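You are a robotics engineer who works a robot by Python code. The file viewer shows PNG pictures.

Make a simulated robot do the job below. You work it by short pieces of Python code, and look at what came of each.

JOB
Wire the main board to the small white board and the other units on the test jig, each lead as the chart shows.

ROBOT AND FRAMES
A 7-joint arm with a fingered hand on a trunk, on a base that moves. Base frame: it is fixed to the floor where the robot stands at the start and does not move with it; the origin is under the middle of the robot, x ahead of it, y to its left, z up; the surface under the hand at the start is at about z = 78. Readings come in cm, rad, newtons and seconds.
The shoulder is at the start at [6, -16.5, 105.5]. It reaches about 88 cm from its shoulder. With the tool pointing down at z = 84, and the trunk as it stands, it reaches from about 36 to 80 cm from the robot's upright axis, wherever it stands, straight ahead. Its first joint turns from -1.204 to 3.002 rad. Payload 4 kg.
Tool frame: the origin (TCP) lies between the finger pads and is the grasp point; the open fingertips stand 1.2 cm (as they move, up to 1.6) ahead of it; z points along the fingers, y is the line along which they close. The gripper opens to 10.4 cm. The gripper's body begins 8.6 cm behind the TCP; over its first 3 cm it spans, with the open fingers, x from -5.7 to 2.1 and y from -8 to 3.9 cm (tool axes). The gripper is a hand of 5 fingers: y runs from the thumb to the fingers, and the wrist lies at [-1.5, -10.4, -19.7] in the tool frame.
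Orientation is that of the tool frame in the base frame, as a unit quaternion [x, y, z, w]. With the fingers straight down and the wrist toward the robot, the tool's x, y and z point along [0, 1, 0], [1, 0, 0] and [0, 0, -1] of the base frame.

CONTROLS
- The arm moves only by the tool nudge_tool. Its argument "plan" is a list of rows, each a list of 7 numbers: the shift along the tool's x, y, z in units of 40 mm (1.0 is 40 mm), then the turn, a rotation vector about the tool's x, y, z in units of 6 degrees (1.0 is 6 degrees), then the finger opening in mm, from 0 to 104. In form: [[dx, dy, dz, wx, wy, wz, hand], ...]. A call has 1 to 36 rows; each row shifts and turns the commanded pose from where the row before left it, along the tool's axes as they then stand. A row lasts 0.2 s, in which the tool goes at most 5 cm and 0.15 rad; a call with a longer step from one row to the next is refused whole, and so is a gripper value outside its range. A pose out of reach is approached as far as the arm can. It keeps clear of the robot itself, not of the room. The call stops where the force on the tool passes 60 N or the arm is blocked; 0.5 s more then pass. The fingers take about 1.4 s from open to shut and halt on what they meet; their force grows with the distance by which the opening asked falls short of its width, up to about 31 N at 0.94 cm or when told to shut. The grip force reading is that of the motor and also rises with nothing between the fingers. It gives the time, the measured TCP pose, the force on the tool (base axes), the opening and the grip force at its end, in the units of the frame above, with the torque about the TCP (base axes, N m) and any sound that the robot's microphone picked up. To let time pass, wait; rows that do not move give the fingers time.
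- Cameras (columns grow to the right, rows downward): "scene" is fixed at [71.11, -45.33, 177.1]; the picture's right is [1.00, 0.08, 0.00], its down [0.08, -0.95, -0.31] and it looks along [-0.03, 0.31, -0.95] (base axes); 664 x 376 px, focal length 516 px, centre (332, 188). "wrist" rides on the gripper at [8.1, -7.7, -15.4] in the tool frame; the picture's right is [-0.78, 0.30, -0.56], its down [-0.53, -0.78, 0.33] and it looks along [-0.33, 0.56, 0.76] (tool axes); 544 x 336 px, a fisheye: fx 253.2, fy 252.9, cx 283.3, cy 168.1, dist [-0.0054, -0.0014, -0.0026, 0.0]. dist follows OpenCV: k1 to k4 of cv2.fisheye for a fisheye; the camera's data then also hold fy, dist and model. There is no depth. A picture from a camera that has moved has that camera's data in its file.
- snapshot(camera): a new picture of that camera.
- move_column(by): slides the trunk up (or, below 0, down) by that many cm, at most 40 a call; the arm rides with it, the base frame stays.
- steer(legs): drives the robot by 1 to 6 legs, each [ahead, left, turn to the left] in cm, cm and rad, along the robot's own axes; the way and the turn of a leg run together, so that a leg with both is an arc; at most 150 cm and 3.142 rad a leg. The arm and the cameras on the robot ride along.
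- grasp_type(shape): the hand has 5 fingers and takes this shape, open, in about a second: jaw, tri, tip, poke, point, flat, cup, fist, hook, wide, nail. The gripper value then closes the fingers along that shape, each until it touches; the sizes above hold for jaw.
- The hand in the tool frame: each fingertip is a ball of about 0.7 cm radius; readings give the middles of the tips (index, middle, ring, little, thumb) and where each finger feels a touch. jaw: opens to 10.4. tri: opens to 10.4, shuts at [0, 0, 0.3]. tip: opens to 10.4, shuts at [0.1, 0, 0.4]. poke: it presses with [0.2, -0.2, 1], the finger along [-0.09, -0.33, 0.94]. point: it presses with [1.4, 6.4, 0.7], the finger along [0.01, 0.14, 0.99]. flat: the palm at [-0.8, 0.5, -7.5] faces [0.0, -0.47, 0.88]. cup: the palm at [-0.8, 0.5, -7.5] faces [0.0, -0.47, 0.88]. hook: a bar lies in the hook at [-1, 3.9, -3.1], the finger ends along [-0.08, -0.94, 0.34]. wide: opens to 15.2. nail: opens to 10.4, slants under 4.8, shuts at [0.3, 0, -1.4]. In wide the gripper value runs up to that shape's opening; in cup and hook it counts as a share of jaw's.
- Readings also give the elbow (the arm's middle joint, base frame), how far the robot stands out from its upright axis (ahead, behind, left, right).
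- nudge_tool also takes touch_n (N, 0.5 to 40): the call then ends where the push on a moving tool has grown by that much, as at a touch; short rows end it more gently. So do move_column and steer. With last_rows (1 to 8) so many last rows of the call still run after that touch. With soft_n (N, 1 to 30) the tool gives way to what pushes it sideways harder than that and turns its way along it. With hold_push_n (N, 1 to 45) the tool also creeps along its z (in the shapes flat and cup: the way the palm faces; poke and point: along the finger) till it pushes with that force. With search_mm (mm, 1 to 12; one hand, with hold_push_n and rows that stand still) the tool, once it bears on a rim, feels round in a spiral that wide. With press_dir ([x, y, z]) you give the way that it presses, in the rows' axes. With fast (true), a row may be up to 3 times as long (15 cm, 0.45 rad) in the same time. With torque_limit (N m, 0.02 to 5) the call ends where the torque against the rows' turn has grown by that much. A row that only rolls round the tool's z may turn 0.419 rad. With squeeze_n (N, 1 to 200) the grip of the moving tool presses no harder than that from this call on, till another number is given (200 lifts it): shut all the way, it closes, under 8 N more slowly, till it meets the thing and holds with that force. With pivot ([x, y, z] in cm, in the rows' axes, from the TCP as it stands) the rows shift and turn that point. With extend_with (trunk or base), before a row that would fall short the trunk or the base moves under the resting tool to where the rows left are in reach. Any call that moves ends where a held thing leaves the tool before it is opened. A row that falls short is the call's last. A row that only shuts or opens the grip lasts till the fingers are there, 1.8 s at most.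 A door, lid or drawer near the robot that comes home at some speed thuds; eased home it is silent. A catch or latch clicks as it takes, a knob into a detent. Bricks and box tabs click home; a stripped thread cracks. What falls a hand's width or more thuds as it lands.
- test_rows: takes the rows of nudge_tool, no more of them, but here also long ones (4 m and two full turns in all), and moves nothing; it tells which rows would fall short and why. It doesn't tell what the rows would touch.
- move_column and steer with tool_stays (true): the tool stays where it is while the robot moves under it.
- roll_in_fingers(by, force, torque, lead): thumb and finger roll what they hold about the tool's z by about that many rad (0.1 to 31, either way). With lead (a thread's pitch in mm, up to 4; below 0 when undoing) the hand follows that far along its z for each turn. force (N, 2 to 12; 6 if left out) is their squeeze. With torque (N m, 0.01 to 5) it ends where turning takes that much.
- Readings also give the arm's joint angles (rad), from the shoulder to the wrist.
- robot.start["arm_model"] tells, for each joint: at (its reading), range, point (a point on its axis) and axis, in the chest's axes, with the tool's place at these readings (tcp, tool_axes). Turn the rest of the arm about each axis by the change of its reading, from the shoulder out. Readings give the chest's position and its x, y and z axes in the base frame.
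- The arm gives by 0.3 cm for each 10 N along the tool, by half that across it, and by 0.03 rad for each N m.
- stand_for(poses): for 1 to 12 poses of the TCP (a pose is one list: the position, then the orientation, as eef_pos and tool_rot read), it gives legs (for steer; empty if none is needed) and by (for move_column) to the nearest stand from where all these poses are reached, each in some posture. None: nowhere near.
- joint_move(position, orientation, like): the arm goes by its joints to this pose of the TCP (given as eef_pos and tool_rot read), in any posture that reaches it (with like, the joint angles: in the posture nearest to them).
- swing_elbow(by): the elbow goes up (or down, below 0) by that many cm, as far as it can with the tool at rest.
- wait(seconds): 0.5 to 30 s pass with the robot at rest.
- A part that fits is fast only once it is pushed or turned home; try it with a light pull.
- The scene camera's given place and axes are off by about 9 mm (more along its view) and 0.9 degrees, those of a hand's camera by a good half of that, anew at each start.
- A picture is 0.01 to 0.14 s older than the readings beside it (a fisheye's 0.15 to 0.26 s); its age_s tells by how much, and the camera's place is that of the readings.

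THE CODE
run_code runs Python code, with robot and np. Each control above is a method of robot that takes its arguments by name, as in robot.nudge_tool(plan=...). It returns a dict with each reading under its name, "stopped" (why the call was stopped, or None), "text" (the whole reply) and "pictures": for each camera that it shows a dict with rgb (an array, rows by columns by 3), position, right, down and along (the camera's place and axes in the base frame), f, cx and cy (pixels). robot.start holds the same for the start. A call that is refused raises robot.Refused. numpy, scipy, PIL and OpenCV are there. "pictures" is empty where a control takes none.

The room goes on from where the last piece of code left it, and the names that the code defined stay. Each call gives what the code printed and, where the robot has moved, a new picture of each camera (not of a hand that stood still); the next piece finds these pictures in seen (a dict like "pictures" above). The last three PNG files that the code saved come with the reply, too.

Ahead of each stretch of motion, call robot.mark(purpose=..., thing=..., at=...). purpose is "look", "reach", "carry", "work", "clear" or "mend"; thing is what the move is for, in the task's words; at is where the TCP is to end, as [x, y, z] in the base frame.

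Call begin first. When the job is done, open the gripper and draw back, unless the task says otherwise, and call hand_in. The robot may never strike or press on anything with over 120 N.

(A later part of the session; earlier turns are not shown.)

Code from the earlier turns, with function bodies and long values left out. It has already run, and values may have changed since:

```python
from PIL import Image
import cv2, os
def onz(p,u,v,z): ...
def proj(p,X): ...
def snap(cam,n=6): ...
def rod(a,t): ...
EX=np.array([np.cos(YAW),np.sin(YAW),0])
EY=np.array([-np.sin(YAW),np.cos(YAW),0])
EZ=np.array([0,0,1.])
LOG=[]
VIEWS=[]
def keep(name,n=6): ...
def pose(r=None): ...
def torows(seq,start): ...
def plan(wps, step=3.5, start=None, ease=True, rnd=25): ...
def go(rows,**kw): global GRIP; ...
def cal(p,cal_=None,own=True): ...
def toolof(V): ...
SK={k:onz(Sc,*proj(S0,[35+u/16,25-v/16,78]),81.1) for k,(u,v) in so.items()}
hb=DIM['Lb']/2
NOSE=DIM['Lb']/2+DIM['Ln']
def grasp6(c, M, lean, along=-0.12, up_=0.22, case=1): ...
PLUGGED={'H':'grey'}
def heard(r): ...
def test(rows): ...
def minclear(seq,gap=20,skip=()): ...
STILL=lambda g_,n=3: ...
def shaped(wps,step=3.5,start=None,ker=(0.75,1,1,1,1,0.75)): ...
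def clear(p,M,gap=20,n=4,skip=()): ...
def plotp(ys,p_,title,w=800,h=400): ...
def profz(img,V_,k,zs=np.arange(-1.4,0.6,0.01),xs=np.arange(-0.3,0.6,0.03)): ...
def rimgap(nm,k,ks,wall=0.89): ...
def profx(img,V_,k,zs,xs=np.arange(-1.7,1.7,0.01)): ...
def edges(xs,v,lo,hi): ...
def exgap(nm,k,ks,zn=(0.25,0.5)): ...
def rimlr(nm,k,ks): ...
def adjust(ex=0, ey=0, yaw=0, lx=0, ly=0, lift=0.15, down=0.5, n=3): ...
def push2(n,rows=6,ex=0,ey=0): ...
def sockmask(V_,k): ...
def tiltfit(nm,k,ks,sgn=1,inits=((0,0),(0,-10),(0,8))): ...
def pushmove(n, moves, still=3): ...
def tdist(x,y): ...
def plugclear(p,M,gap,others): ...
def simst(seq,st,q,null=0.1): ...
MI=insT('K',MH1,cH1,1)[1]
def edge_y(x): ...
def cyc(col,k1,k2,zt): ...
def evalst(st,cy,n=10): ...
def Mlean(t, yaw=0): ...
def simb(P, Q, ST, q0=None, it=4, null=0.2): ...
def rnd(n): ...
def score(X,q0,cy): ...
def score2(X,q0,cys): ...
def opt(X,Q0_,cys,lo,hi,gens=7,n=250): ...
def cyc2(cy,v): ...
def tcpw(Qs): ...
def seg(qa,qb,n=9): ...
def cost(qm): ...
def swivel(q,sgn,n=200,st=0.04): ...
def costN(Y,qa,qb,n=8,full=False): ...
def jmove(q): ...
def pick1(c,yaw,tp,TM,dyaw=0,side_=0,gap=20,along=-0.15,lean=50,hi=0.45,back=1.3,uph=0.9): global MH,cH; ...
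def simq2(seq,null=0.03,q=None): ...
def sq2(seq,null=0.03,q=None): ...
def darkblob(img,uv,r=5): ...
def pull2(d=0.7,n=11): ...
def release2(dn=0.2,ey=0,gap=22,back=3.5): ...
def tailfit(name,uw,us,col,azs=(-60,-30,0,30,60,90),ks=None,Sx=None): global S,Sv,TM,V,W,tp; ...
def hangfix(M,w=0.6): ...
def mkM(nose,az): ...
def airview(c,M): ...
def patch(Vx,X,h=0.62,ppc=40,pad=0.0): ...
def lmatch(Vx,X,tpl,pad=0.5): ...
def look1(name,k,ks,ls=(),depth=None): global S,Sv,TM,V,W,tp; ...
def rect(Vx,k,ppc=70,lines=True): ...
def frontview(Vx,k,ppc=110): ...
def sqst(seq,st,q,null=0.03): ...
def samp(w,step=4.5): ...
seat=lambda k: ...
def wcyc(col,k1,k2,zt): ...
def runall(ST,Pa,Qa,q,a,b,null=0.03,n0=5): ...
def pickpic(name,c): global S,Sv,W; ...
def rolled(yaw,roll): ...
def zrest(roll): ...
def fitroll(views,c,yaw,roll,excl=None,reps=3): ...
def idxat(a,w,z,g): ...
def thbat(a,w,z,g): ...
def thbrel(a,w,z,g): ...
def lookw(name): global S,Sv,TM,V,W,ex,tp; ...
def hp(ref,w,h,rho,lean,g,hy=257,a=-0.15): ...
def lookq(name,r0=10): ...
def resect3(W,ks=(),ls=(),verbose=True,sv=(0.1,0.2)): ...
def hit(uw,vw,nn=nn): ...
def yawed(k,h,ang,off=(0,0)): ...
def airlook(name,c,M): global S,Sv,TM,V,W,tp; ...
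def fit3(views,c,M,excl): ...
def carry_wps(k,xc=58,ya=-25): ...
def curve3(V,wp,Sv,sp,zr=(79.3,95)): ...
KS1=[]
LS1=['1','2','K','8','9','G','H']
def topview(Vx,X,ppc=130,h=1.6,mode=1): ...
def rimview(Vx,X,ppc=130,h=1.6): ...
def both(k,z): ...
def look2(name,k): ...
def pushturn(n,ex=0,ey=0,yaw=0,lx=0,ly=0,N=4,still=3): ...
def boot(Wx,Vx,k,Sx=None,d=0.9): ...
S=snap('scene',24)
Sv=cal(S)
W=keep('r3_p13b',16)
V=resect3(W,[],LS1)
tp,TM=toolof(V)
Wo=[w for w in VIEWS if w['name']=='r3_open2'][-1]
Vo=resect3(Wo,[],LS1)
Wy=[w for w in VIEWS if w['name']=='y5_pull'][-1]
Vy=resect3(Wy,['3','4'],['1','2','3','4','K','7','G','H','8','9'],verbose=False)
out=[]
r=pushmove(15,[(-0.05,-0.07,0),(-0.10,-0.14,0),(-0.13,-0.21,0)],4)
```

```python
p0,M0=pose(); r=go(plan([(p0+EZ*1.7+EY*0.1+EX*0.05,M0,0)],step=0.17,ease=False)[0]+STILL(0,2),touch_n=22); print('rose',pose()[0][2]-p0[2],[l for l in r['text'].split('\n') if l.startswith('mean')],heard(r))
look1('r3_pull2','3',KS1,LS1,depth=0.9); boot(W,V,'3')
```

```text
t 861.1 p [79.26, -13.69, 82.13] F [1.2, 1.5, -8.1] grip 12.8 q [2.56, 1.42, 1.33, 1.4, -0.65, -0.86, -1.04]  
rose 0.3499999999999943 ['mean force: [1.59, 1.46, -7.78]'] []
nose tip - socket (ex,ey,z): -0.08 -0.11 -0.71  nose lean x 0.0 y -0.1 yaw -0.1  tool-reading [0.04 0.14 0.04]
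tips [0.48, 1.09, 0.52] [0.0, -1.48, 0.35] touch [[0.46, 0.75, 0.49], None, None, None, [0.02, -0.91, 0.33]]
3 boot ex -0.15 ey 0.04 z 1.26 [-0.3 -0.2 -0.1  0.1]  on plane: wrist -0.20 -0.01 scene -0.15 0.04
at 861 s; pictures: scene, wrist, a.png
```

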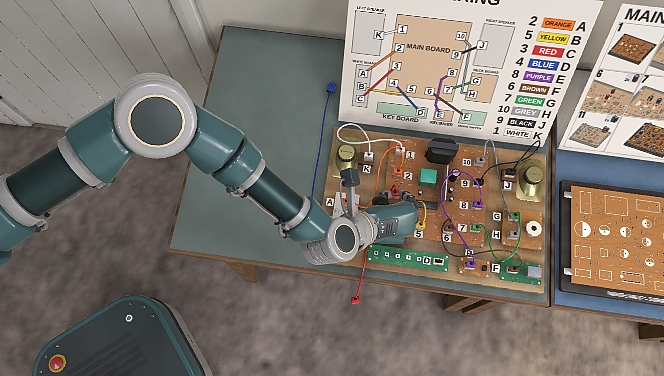

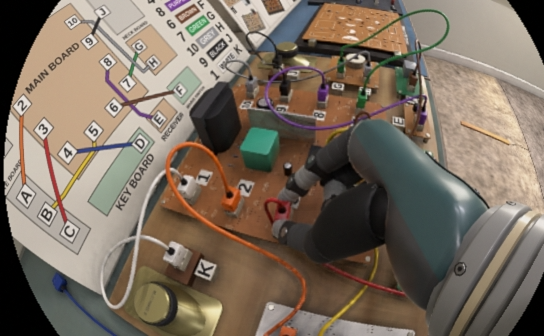

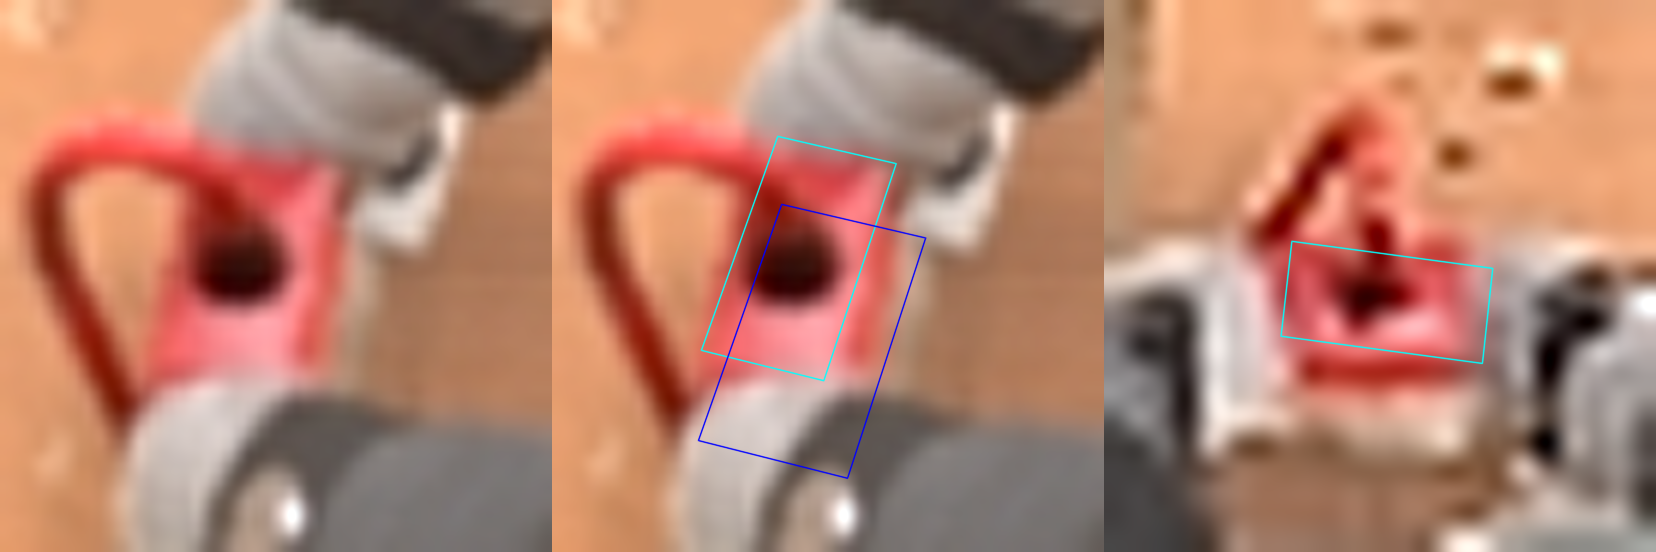

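```python
p0,M0=pose(); piv=p0+M0@np.array([0.2,-0.15,0.42]); seq=[]
for t in (0.25,0.5,0.75,1):
    Q=rod(M0[:,2],np.radians(-12*t)); seq.append((piv+Q@(p0-piv)-EZ*0.15*min(1,2*t)+EX*0.05*t,Q@M0,0))
print(seq[-1][1][:,1]@M0[:,0],clear(seq[-1][0],seq[-1][1],16,3,skip=('S3',)))
if clear(seq[-1][0],seq[-1][1],16,1,skip=('S3',))[0][0]>0.3 and seq[-1][1][:,1]@M0[:,0]>0:
    r=go(torows(seq,(p0,M0))+STILL(0,2)); print([l for l in r['text'].split('\n') if l.startswith('mean')],heard(r))
    look1('r3_pull3','3',KS1,LS1,depth=0.9); boot(W,V,'3')
```

```text
0.20791169081775931 [(0.7, 'P5', 'rngK'), (1.11, 'b5', 'rngK'), (1.33, 'main', 'thb')]
t 862.4 p [79.4, -13.56, 82.24] F [-2.4, -0.7, -5.9] grip 13.0 q [2.54, 1.48, 1.32, 1.36, -0.56, -1.01, -1.24]  
['mean force: [-2.03, -0.59, -5.4]'] []
nose tip - socket (ex,ey,z): 0.19 -0.07 -0.61  nose lean x 7.7 y 0.6 yaw 9.2  tool-reading [-0.    0.05  0.03]
tips [0.39, 1.06, 0.52] [0.26, -1.45, 0.45] touch [[0.51, 0.67, 0.42], None, None, None, [0.28, -1.01, 0.27]]
3 boot ex -0.23 ey 0.04 z 1.44 [ 0.3  0.2  0.  -0.1]  on plane: wrist -0.17 0.10 scene -0.22 0.05
at 862 s; pictures: scene, wrist, a.png
```

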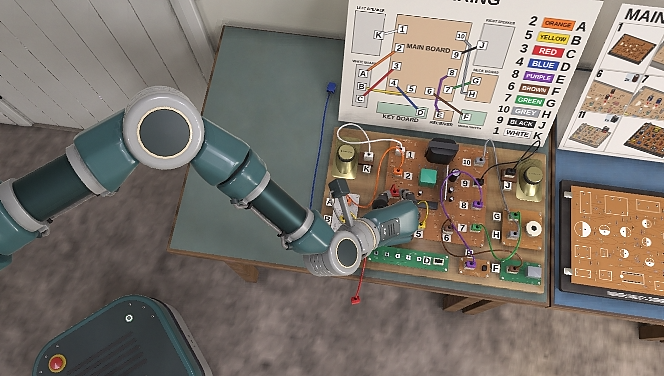

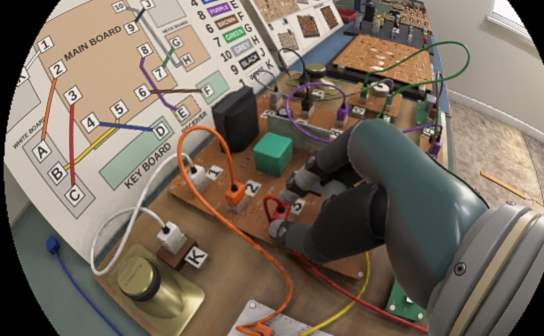

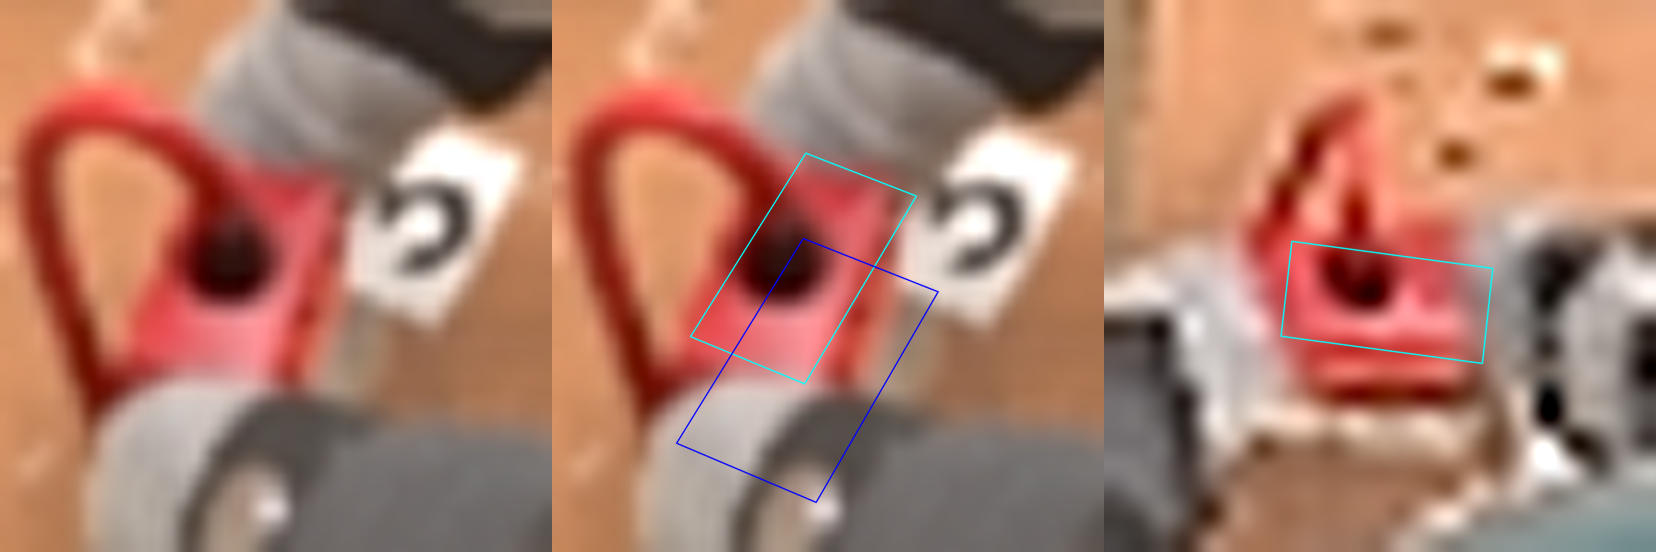

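```python
p0,M0=pose(); piv=p0+M0@np.array([0.25,-0.15,0.42]); seq=[]
for t in np.arange(1,7)/6:
    Q=rod(M0[:,2],np.radians(19*t)); seq.append((piv+Q@(p0-piv)-EX*0.02*t-EY*0.04*t,Q@M0,0))
print(clear(seq[-1][0],seq[-1][1],16,3,skip=('S3',)))
r=go(torows(seq,(p0,M0))+STILL(0,2)); print([l for l in r['text'].split('\n') if l.startswith('mean')],heard(r))
look1('r3_pull4','3',KS1,LS1,depth=0.9); boot(W,V,'3')
```

```text
[(1.39, 'main', 'litK'), (1.42, 'P5', 'rngK'), (1.45, 'S4', 'rngK')]
t 864.1 p [79.35, -13.58, 82.24] F [0.5, 1.9, -0.1] grip 12.4 q [2.56, 1.4, 1.33, 1.4, -0.72, -0.78, -0.89]  
['mean force: [0.54, 1.37, -0.33]'] []
nose tip - socket (ex,ey,z): -0.09 -0.06 -0.51  nose lean x -4.2 y 0.3 yaw -5.0  tool-reading [0.03 0.05 0.13]
tips [0.51, 1.0, 0.49] [-0.01, -1.3, 0.26] touch [[0.43, 0.5, 0.55], None, None, None, [-0.04, -0.93, 0.34]]
3 boot ex -0.09 ey 0.01 z 1.37 [-0.2 -0.1 -0.   0.1]  on plane: wrist -0.09 -0.00 scene -0.09 0.03
at 864 s; pictures: scene, wrist, a.png
```

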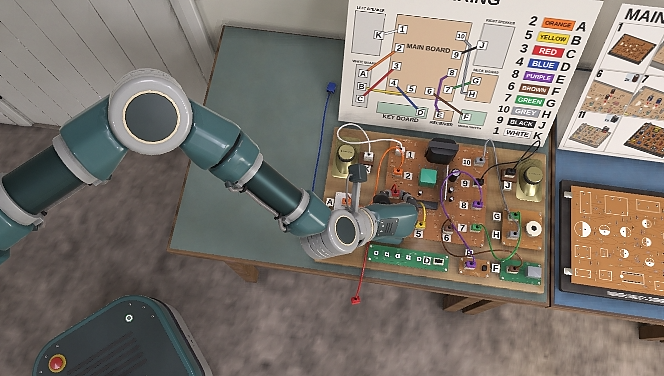

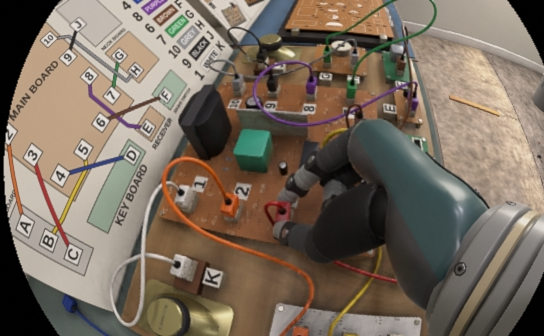

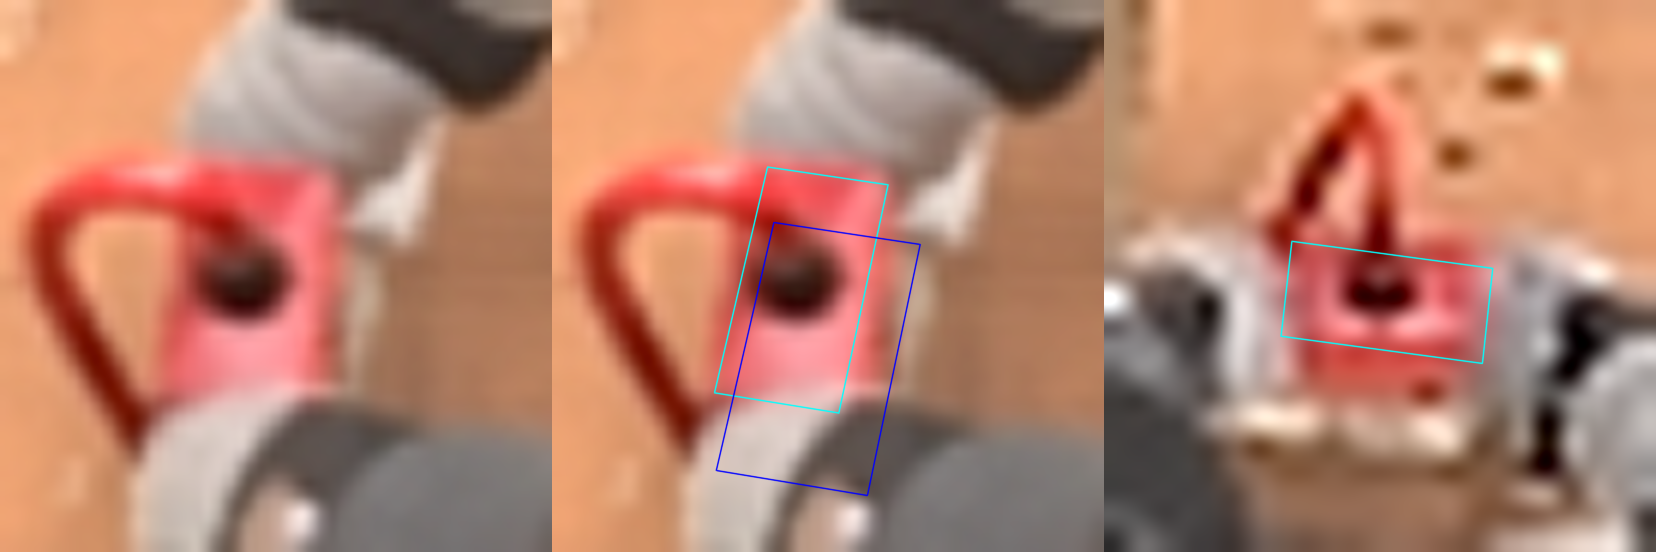

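```python
r=pushturn(13,ex=0.05,ey=-0.03,yaw=-5,lx=0,N=4,still=5); print(heard(r),[l for l in r['text'].split('\n') if l.startswith('mean')])
look1('r3_p15','3',KS1,LS1,depth=0.9); boot(W,V,'3'); im1=np.array(Image.open('a.png')); im2=both('3',-0.9); Image.fromarray(np.vstack([im1,im2[:,:im1.shape[1]]])).save('a.png')
```

```text
t 866.1 p [79.27, -13.69, 81.82] F [-0.3, -0.3, 13.7] grip 12.5 q [2.57, 1.39, 1.37, 1.41, -0.65, -0.7, -0.92]  
push 13: depth -1.07 moved ex -0.07 ey -0.11 dz -0.42
[] ['mean force: [-0.63, 0.33, 12.83]']
nose tip - socket (ex,ey,z): -0.07 -0.15 -1.06  nose lean x -3.9 y 0.8 yaw -9.9  tool-reading [ 0.09  0.06 -0.  ]
tips [0.51, 1.0, 0.49] [-0.03, -1.41, 0.28] touch [[0.53, 0.64, 0.48], None, None, None, [0.19, -0.88, 0.25]]
3 boot ex -0.02 ey -0.03 z 1.11 [ 0.1  0.   0.  -0. ]  on plane: wrist -0.12 -0.06 scene -0.04 -0.11
at 866 s; pictures: scene, wrist, a.png
```

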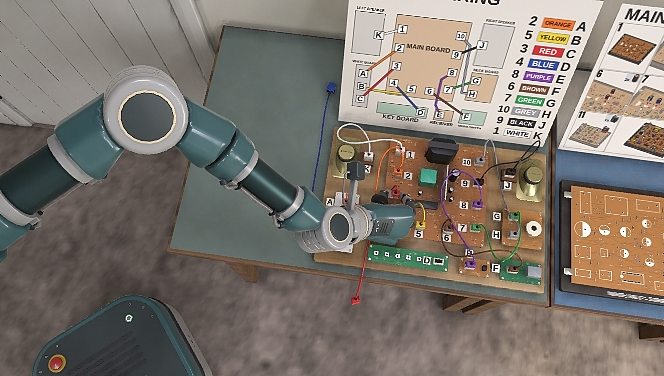

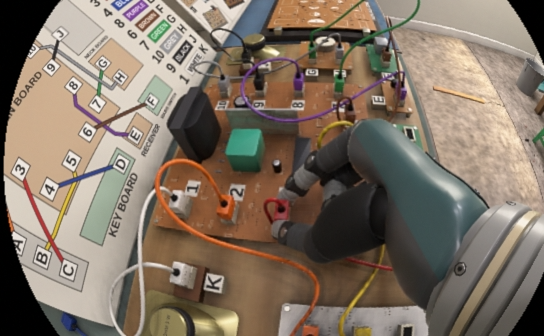

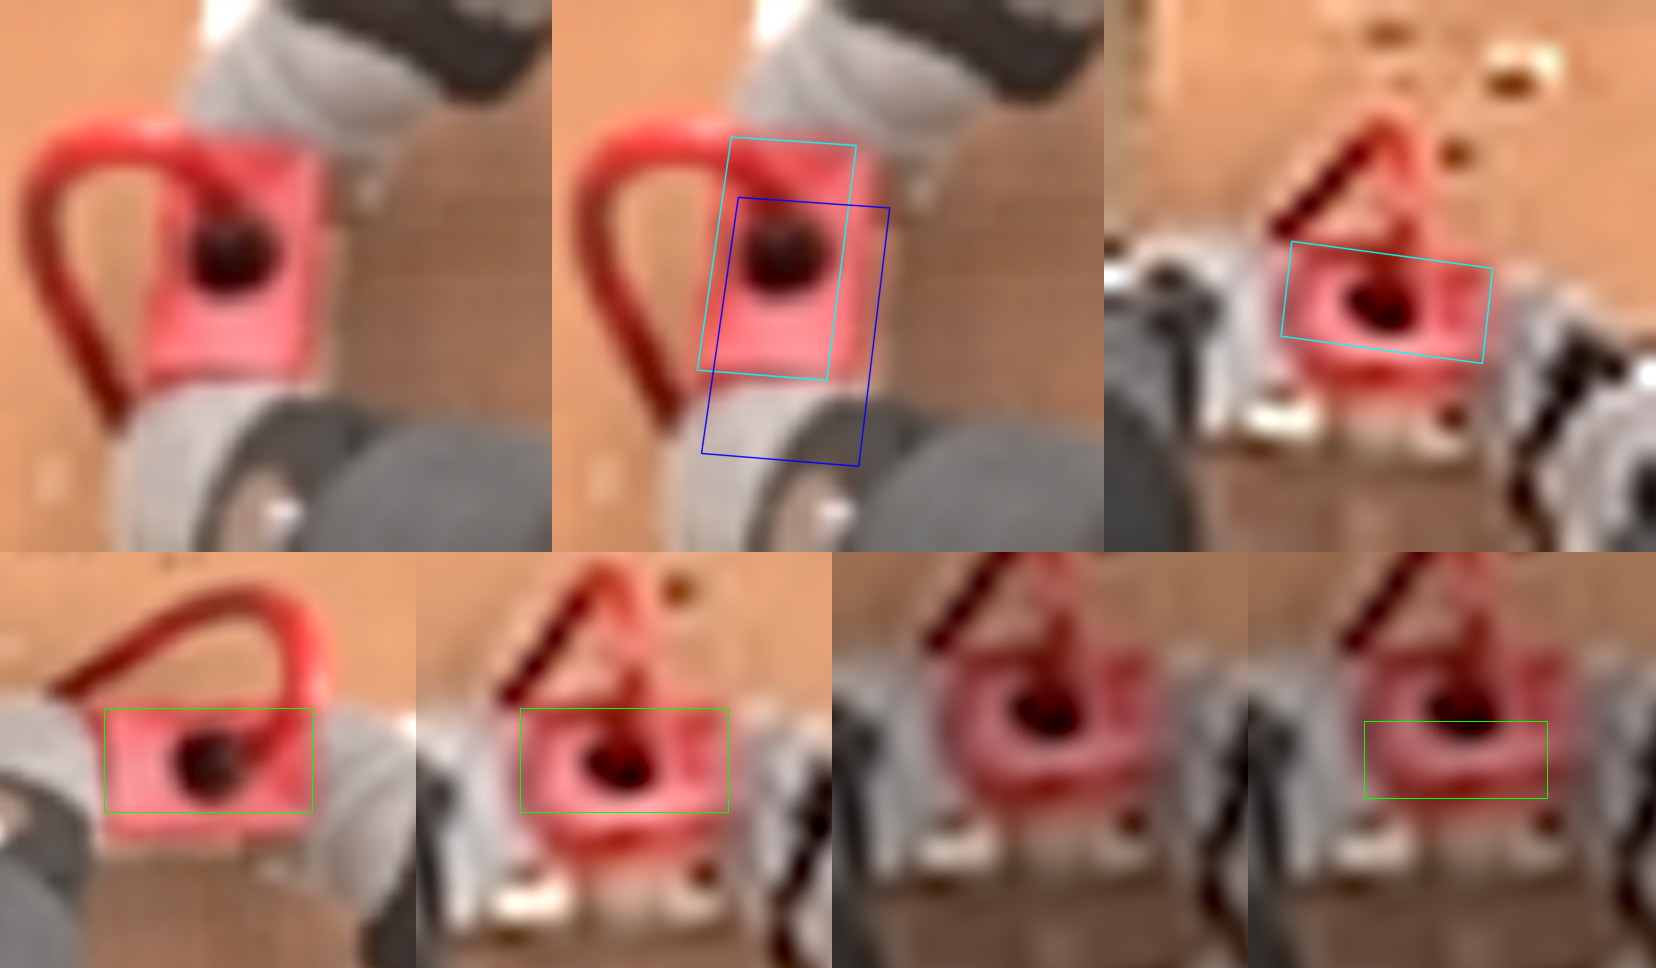

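```python
z0=tp[2]; p0,M0=pose(); r=go(plan([(p0+EZ*1.55+EY*0.05,M0,0)],step=0.17,ease=False)[0]+STILL(0,2),touch_n=21); print('rose',pose()[0][2]-p0[2],[l for l in r['text'].split('\n') if l.startswith('mean')],heard(r))
look1('r3_pull5','3',KS1,LS1,depth=0.9); boot(W,V,'3'); print('resected rise',tp[2]-z0); im1=np.array(Image.open('a.png')); im2=both('3',-0.9); Image.fromarray(np.vstack([im1,im2[:,:im1.shape[1]]])).save('a.png')
```

```text
t 868.7 p [79.31, -13.66, 82.38] F [-2.2, 1.8, -8.0] grip 12.8 q [2.57, 1.37, 1.37, 1.43, -0.68, -0.69, -0.9]  
rose 0.5600000000000023 ['mean force: [-1.08, 2.14, -7.95]'] []
nose tip - socket (ex,ey,z): -0.10 -0.07 -0.60  nose lean x -4.5 y 0.3 yaw -10.3  tool-reading [ 0.04  0.13 -0.1 ]
tips [0.51, 1.0, 0.49] [-0.23, -1.4, 0.25] touch [[0.43, 0.62, 0.54], None, None, None, [-0.09, -0.94, 0.27]]
3 boot ex -0.09 ey -0.05 z 1.29 [-0.4 -0.4 -0.1  0.2]  on plane: wrist -0.15 -0.09 scene -0.08 -0.03
resected rise 0.46167633277059394
at 869 s; pictures: scene, wrist, a.png
```

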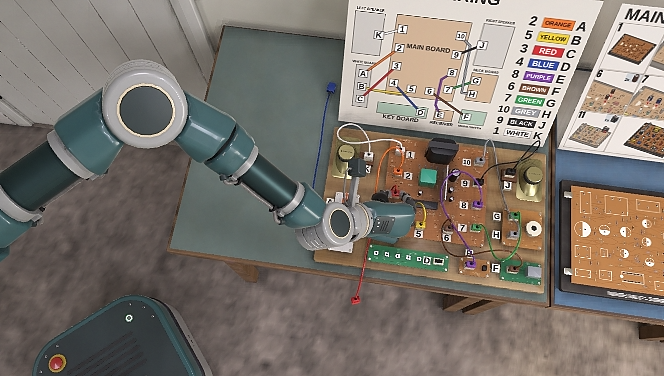

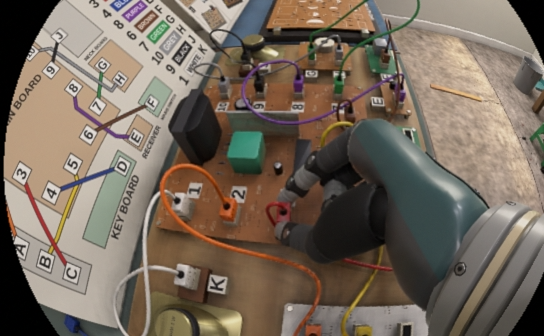

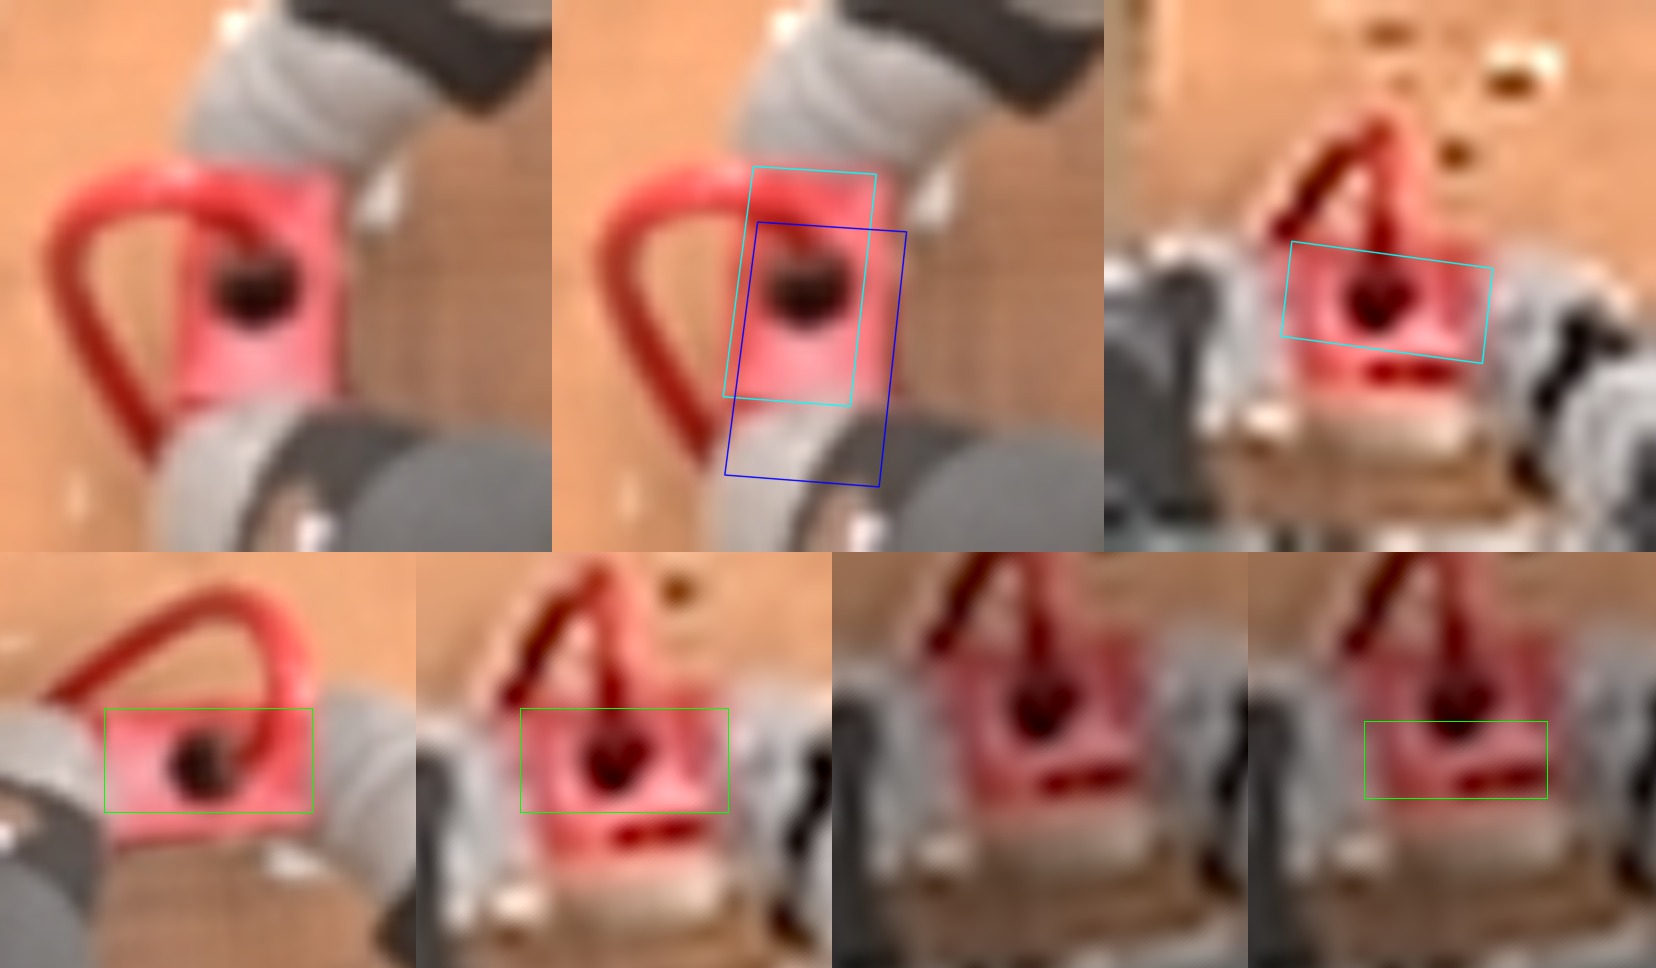

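```python
r=pushmove(11,[(0,0,0),(-0.02,0.02,0)],4); print(heard(r))
PLUGGED['3']='red'
p0,M0=pose(); a=p0+EZ*0.0
rows0=torows([(p0+EZ*0.35,M0,0),(p0+EZ*0.7,M0,0),(p0+EZ*0.7,M0,21)],(p0,M0))
robot.mark(purpose="clear",thing="red lead's plug in socket 3",at=[float(v) for v in p0+EZ*0.3-M0[:,2]*3])
r=go(rows0); look1('r3_rel','3',KS1,LS1,depth=0.9); boot(W,V,'3')
p0,M0=pose(); S=snap('scene',8); print(onz(Sv,355,300,68),onz(Sv,355,300,72))
wps=[(p0-M0[:,2]*3,M0,21),((77.5,-19,91),MI,21),((75.5,-32,89),MI,21),((74.8,-37.5,82),MI,21),((74.5,-37.5,74.5),MI,21)]
rows,seq=shaped(wps,3.6); _=sq2(seq); print(len(rows),minclear(seq[3:],21),test(rows))
```

```text
t 870.1 p [79.44, -13.67, 81.79] F [-3.3, -0.8, 11.3] grip 12.8 q [2.57, 1.39, 1.38, 1.4, -0.66, -0.69, -0.92]  
push 11: depth -1.10 moved ex 0.13 ey -0.00 dz -0.59
[]
t 871.6 p [79.33, -13.7, 81.82] F [1.1, -0.2, -0.3] grip 0.1 q [2.56, 1.38, 1.37, 1.42, -0.67, -0.7, -0.91]  
nose tip - socket (ex,ey,z): -0.03 -0.21 -1.04  nose lean x -4.4 y 0.6 yaw -10.0  tool-reading [0.08 0.02 0.01]
tips [0.0, 1.74, 0.36] [0.0, -1.93, 0.27] touch None
3 boot ex 0.05 ey -0.01 z 1.04 [ 0.2  0.1  0.  -0.1]  on plane: wrist -0.07 -0.05 scene 0.02 -0.13
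[ 73.54 -32.18  68.  ] [ 73.43 -32.64  72.  ]
n 17 min 0.43 at 0 [ 2.54  1.37  1.39  1.43 -0.67 -0.7  -0.9 ] end 0.61 [ 2.36  1.89  1.33  1.45 -0.47 -1.4  -1.16] err 0.00 min|q6| 0.70 elbow z 105
17 (3.58, 'b3', 'idxtip', 0) True
at 872 s; pictures: scene, wrist, a.png
```

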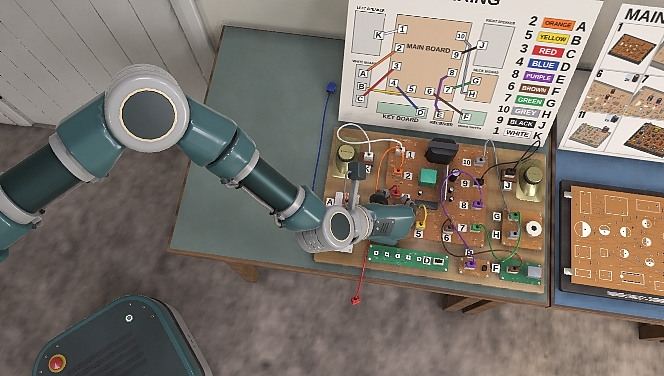

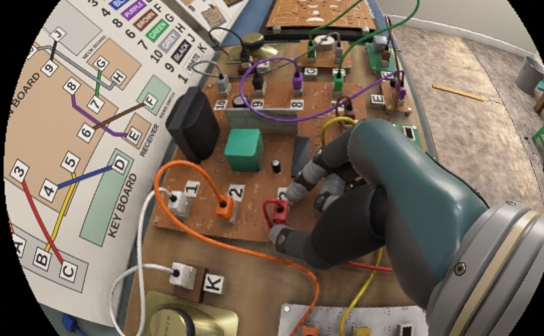

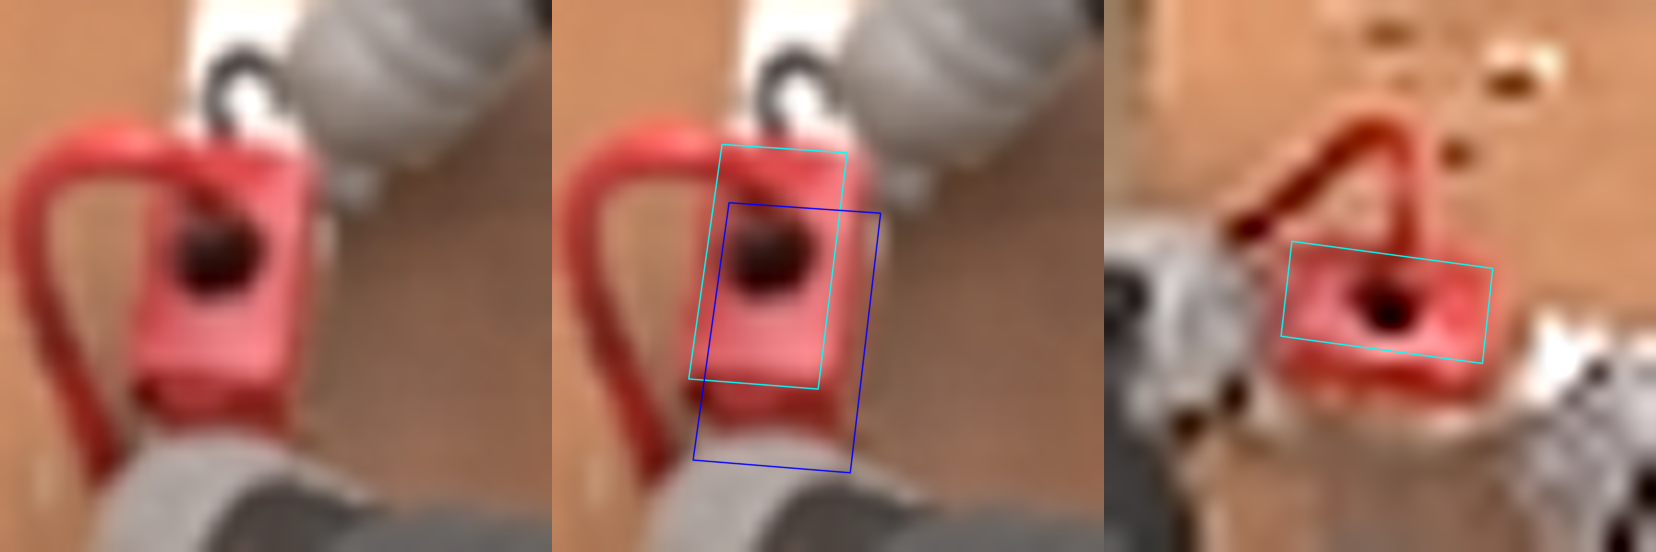

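```python
boot(W,V,'2'); boot(Wo,Vo,'2')
r=go(rows[:4]); robot.mark(purpose="reach",thing="red lead's hanging plug",at=[73.5,-32,70]); r=go(rows[4:])
W=keep('rT0',24); S=snap('scene',16); Sv=cal(S); V=resect3(W,['4','C'],['1','2','3','4','5','A','B','C','D','K']); V['rgb']=W['rgb']
out=[frontview(V,k) for k in ['1','2','3','5','A','B']]; Image.fromarray(np.hstack(out)).save('a.png')
Image.fromarray(cv2.resize(W['rgb'],None,fx=3,fy=3,interpolation=cv2.INTER_CUBIC)).save('b.png')
```

```text
2 boot ex 0.02 ey -0.02 z 1.25 [ 0.3  0.   0.  -0.1]  on plane: wrist -0.02 -0.04 scene 0.02 -0.08
2 boot ex 0.01 ey -0.05 z 1.36 [ 0.4  0.1 -0.  -0.2]  on plane: wrist 0.01 -0.00 scene 0.02 -0.08
t 873.0 p [78.39, -16.72, 86.09] F [-0.6, 0.1, -0.7] grip 0.1 q [2.51, 1.34, 1.28, 1.54, -0.7, -0.89, -0.9]  
t 875.9 p [74.56, -37.35, 74.51] F [0.6, -0.2, -0.7] grip 0.0 q [2.48, 1.91, 1.16, 1.45, -0.43, -1.42, -1.12]  
resect3  4(-0.88) C(-0.98) L1(0.34) L2(0.41) L3(0.46) L4(0.67) L5(0.67) LA(0.43) LB(0.52) LC(0.88) LD(0.63) LK(0.50) res [0.2 0.2 0.2]
at 876 s; pictures: scene, wrist, a.png, b.png
```

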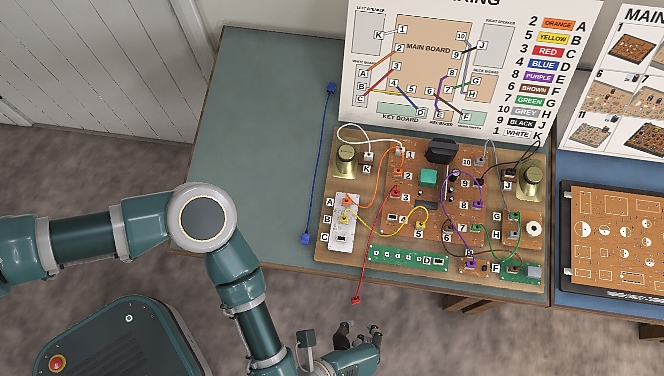

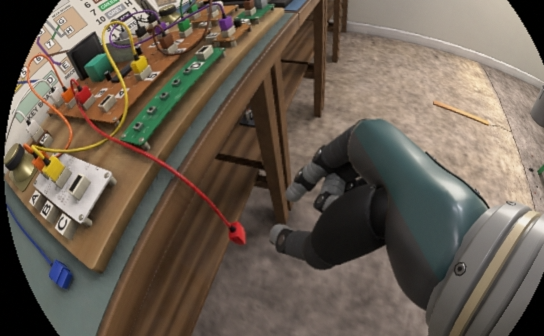

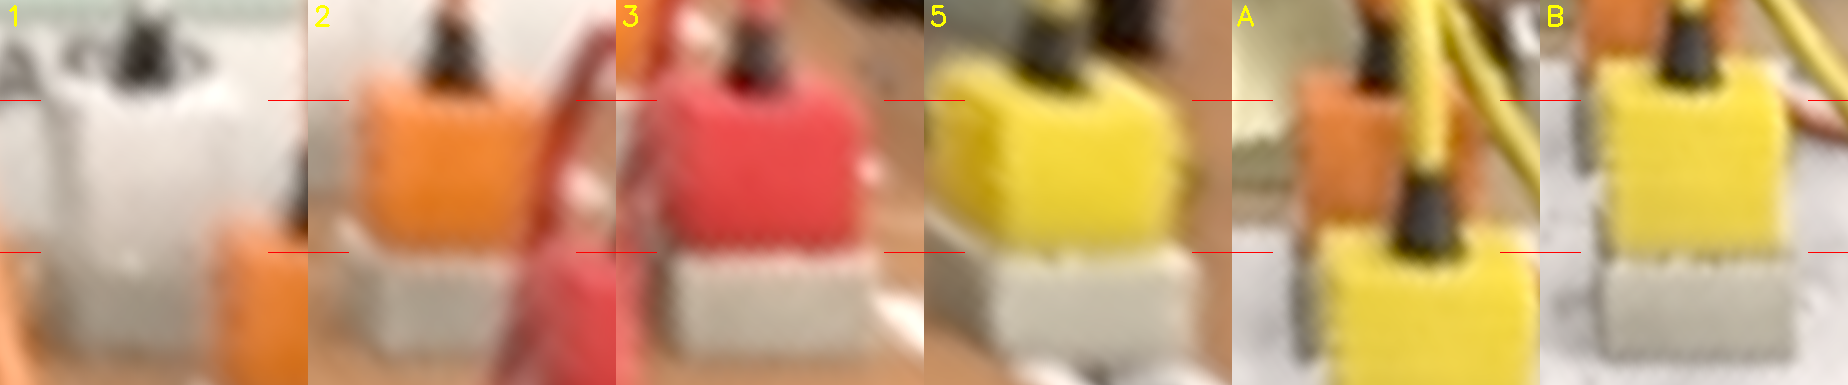

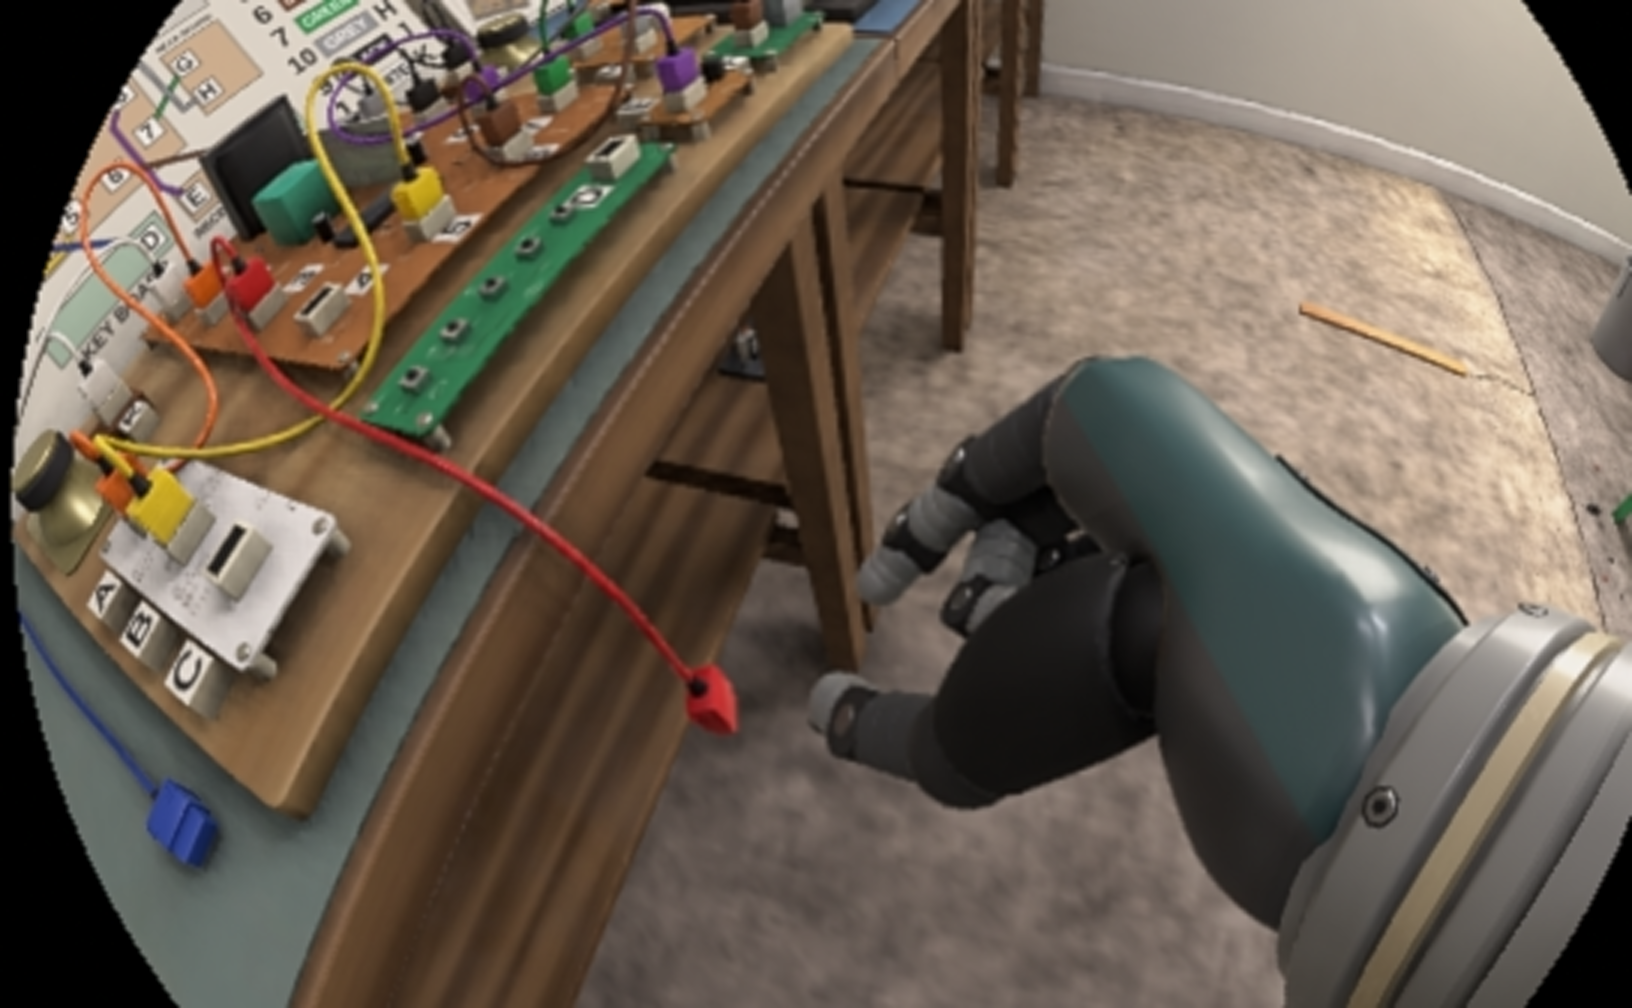

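```python
V2=resect3(W,['4','C','D'],['C']); V2['rgb']=W['rgb']
out=[frontview(V2,k) for k in ['6','7','E','8','9','F']]; Image.fromarray(np.hstack(out)).save('b.png')
c,M=tailfit('rT0b',(237,233),(355.5,300),None)
```

```text
resect3  4(-0.88) C(-0.98) D(-0.77) LC(0.88) res [0.2 0.2 0.2]
[ 73.56 -32.31  69.68] [ 0.6 -0.2 -0.2 -0.3]
-60 11.98 [ 73.67 -33.09  69.8 ] nose [ 0.23 -0.57 -0.78] w az -102.1 w z 0.55
-30 11.45 [ 73.61 -32.23  69.38] nose [ 0.14 -0.01 -0.99] w az 23.8 w z 0.12
0 7.62 [ 73.48 -32.24  70.04] nose [ 0.05 -0.22 -0.97] w az 22.1 w z -0.04
30 7.55 [ 73.43 -32.28  70.17] nose [ 0.06 -0.21 -0.98] w az 22.5 w z -0.03
60 16.9 [ 73.59 -32.34  69.78] nose [ 0.07  0.02 -1.  ] w az 55.5 w z 0.06
90 10.22 [ 73.8  -33.17  69.73] nose [ 0.3  -0.66 -0.69] w az 66.8 w z -0.58
at 876 s; pictures: b.png, a.png
```

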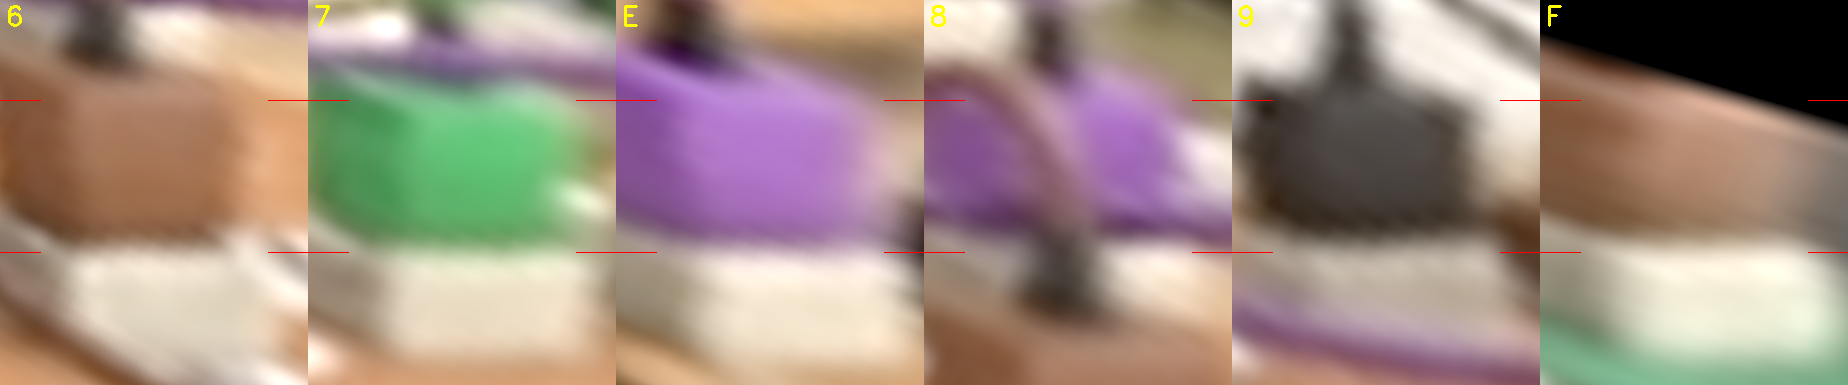

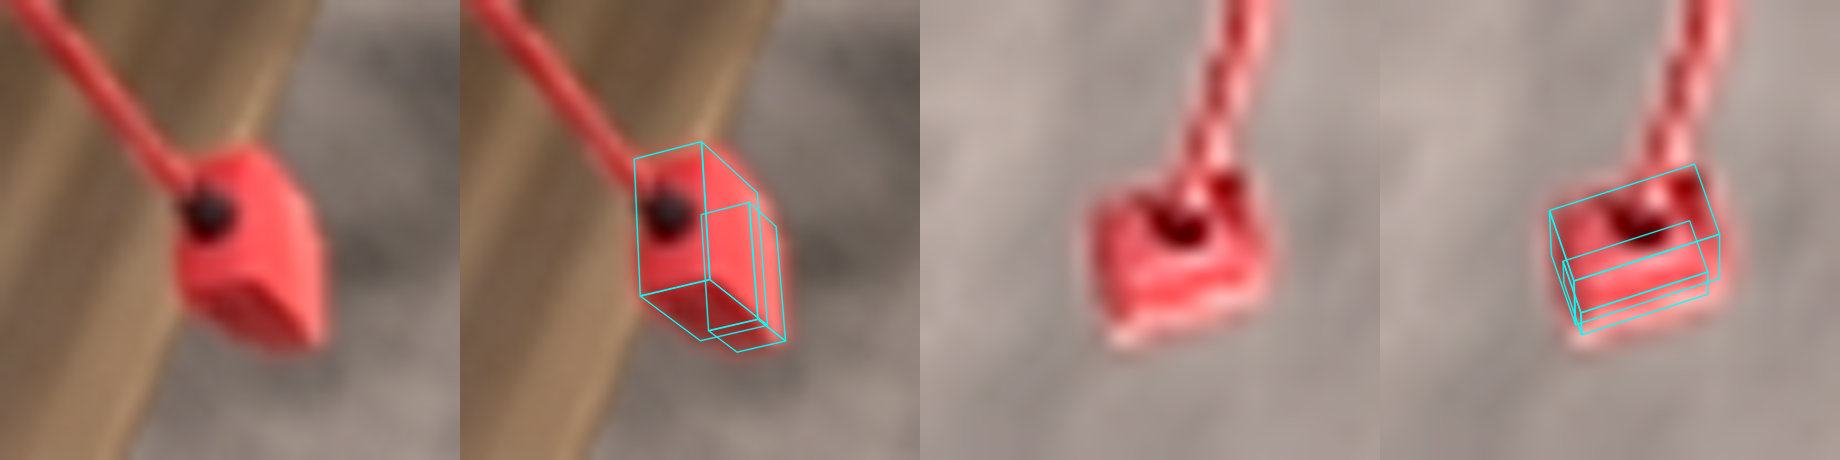

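```python
c_t,M_t=c.copy(),M.copy()
for w in (0.4,0.7,1.0):
    Mh_=hangfix(M_t,w); pg,Mg=grasp6(c_t,Mh_,50,-0.2,0.05,1); pre=pg+Mh_[:,2]*2.3+EZ*0.4
    print(w,np.round(pg,2),clear(pg,Mg,23,2),clear(pre,Mg,23,1))
    rows,seq=shaped([(pre,Mg,23),(pg,Mg,23)],2.5); _=sq2(seq)
```

```text
0.4 [ 73.57 -32.53  70.68] [(2.23, 'table', 'idx'), (5.53, 'jig', 'idx')] [(3.9, 'table', 'idx')]
n 12 min 0.49 at 0 [ 2.47  1.9   1.18  1.44 -0.44 -1.41 -1.14] end 0.55 [ 2.42  1.98  1.24  1.15 -0.67 -1.44 -1.32] err 0.00 min|q6| 1.41 elbow z 103
0.7 [ 73.56 -32.5   70.7 ] [(1.95, 'table', 'idx'), (5.12, 'jig', 'idx')] [(3.62, 'table', 'idx')]
n 12 min 0.49 at 0 [ 2.47  1.9   1.18  1.45 -0.44 -1.41 -1.14] end 0.53 [ 2.43  1.93  1.23  1.2  -0.7  -1.39 -1.36] err 0.00 min|q6| 1.39 elbow z 104
1.0 [ 73.56 -32.46  70.71] [(1.68, 'table', 'idx'), (4.72, 'jig', 'idx')] [(3.34, 'table', 'idx')]
n 13 min 0.49 at 0 [ 2.47  1.9   1.18  1.45 -0.44 -1.41 -1.14] end 0.53 [ 2.44  1.89  1.24  1.24 -0.73 -1.33 -1.4 ] err 0.00 min|q6| 1.33 elbow z 104
at 876 s; pictures: none, as the robot has not moved
```

```python
Mh_=hangfix(M_t,0.85); pg,Mg=grasp6(c_t,Mh_,50,-0.2,0.05,1); pre=pg+Mh_[:,2]*2.0+EZ*0.3
off=pose()[0]-tp
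rows,seq=shaped([(pre+off,Mg,23)],2.5,ker=(1,1,1))
if test(rows):
    r=go(rows); c,M=tailfit('rT1',tuple(proj(cal(keep('tmp',1),own=False),c_t)),tuple(proj(Sv,c_t)),None,azs=(10,22,35))
```

```text
t 877.8 p [74.4, -34.61, 71.39] F [-0.3, 0.4, 0.3] grip 0.1 q [2.49, 1.98, 1.07, 1.19, -0.64, -1.43, -1.32]  
[ 73.43 -32.28  70.17] [-0.  0.  0. -0.]
10 8.71 [ 73.49 -32.38  70.44] nose [ 0.06 -0.18 -0.98] w az 21.6 w z -0.01
22 8.69 [ 73.5  -32.37  70.42] nose [ 0.05 -0.17 -0.98] w az 22.3 w z -0.02
35 8.71 [ 73.5  -32.38  70.43] nose [ 0.05 -0.18 -0.98] w az 21.6 w z -0.02
at 878 s; pictures: scene, wrist, a.png
```

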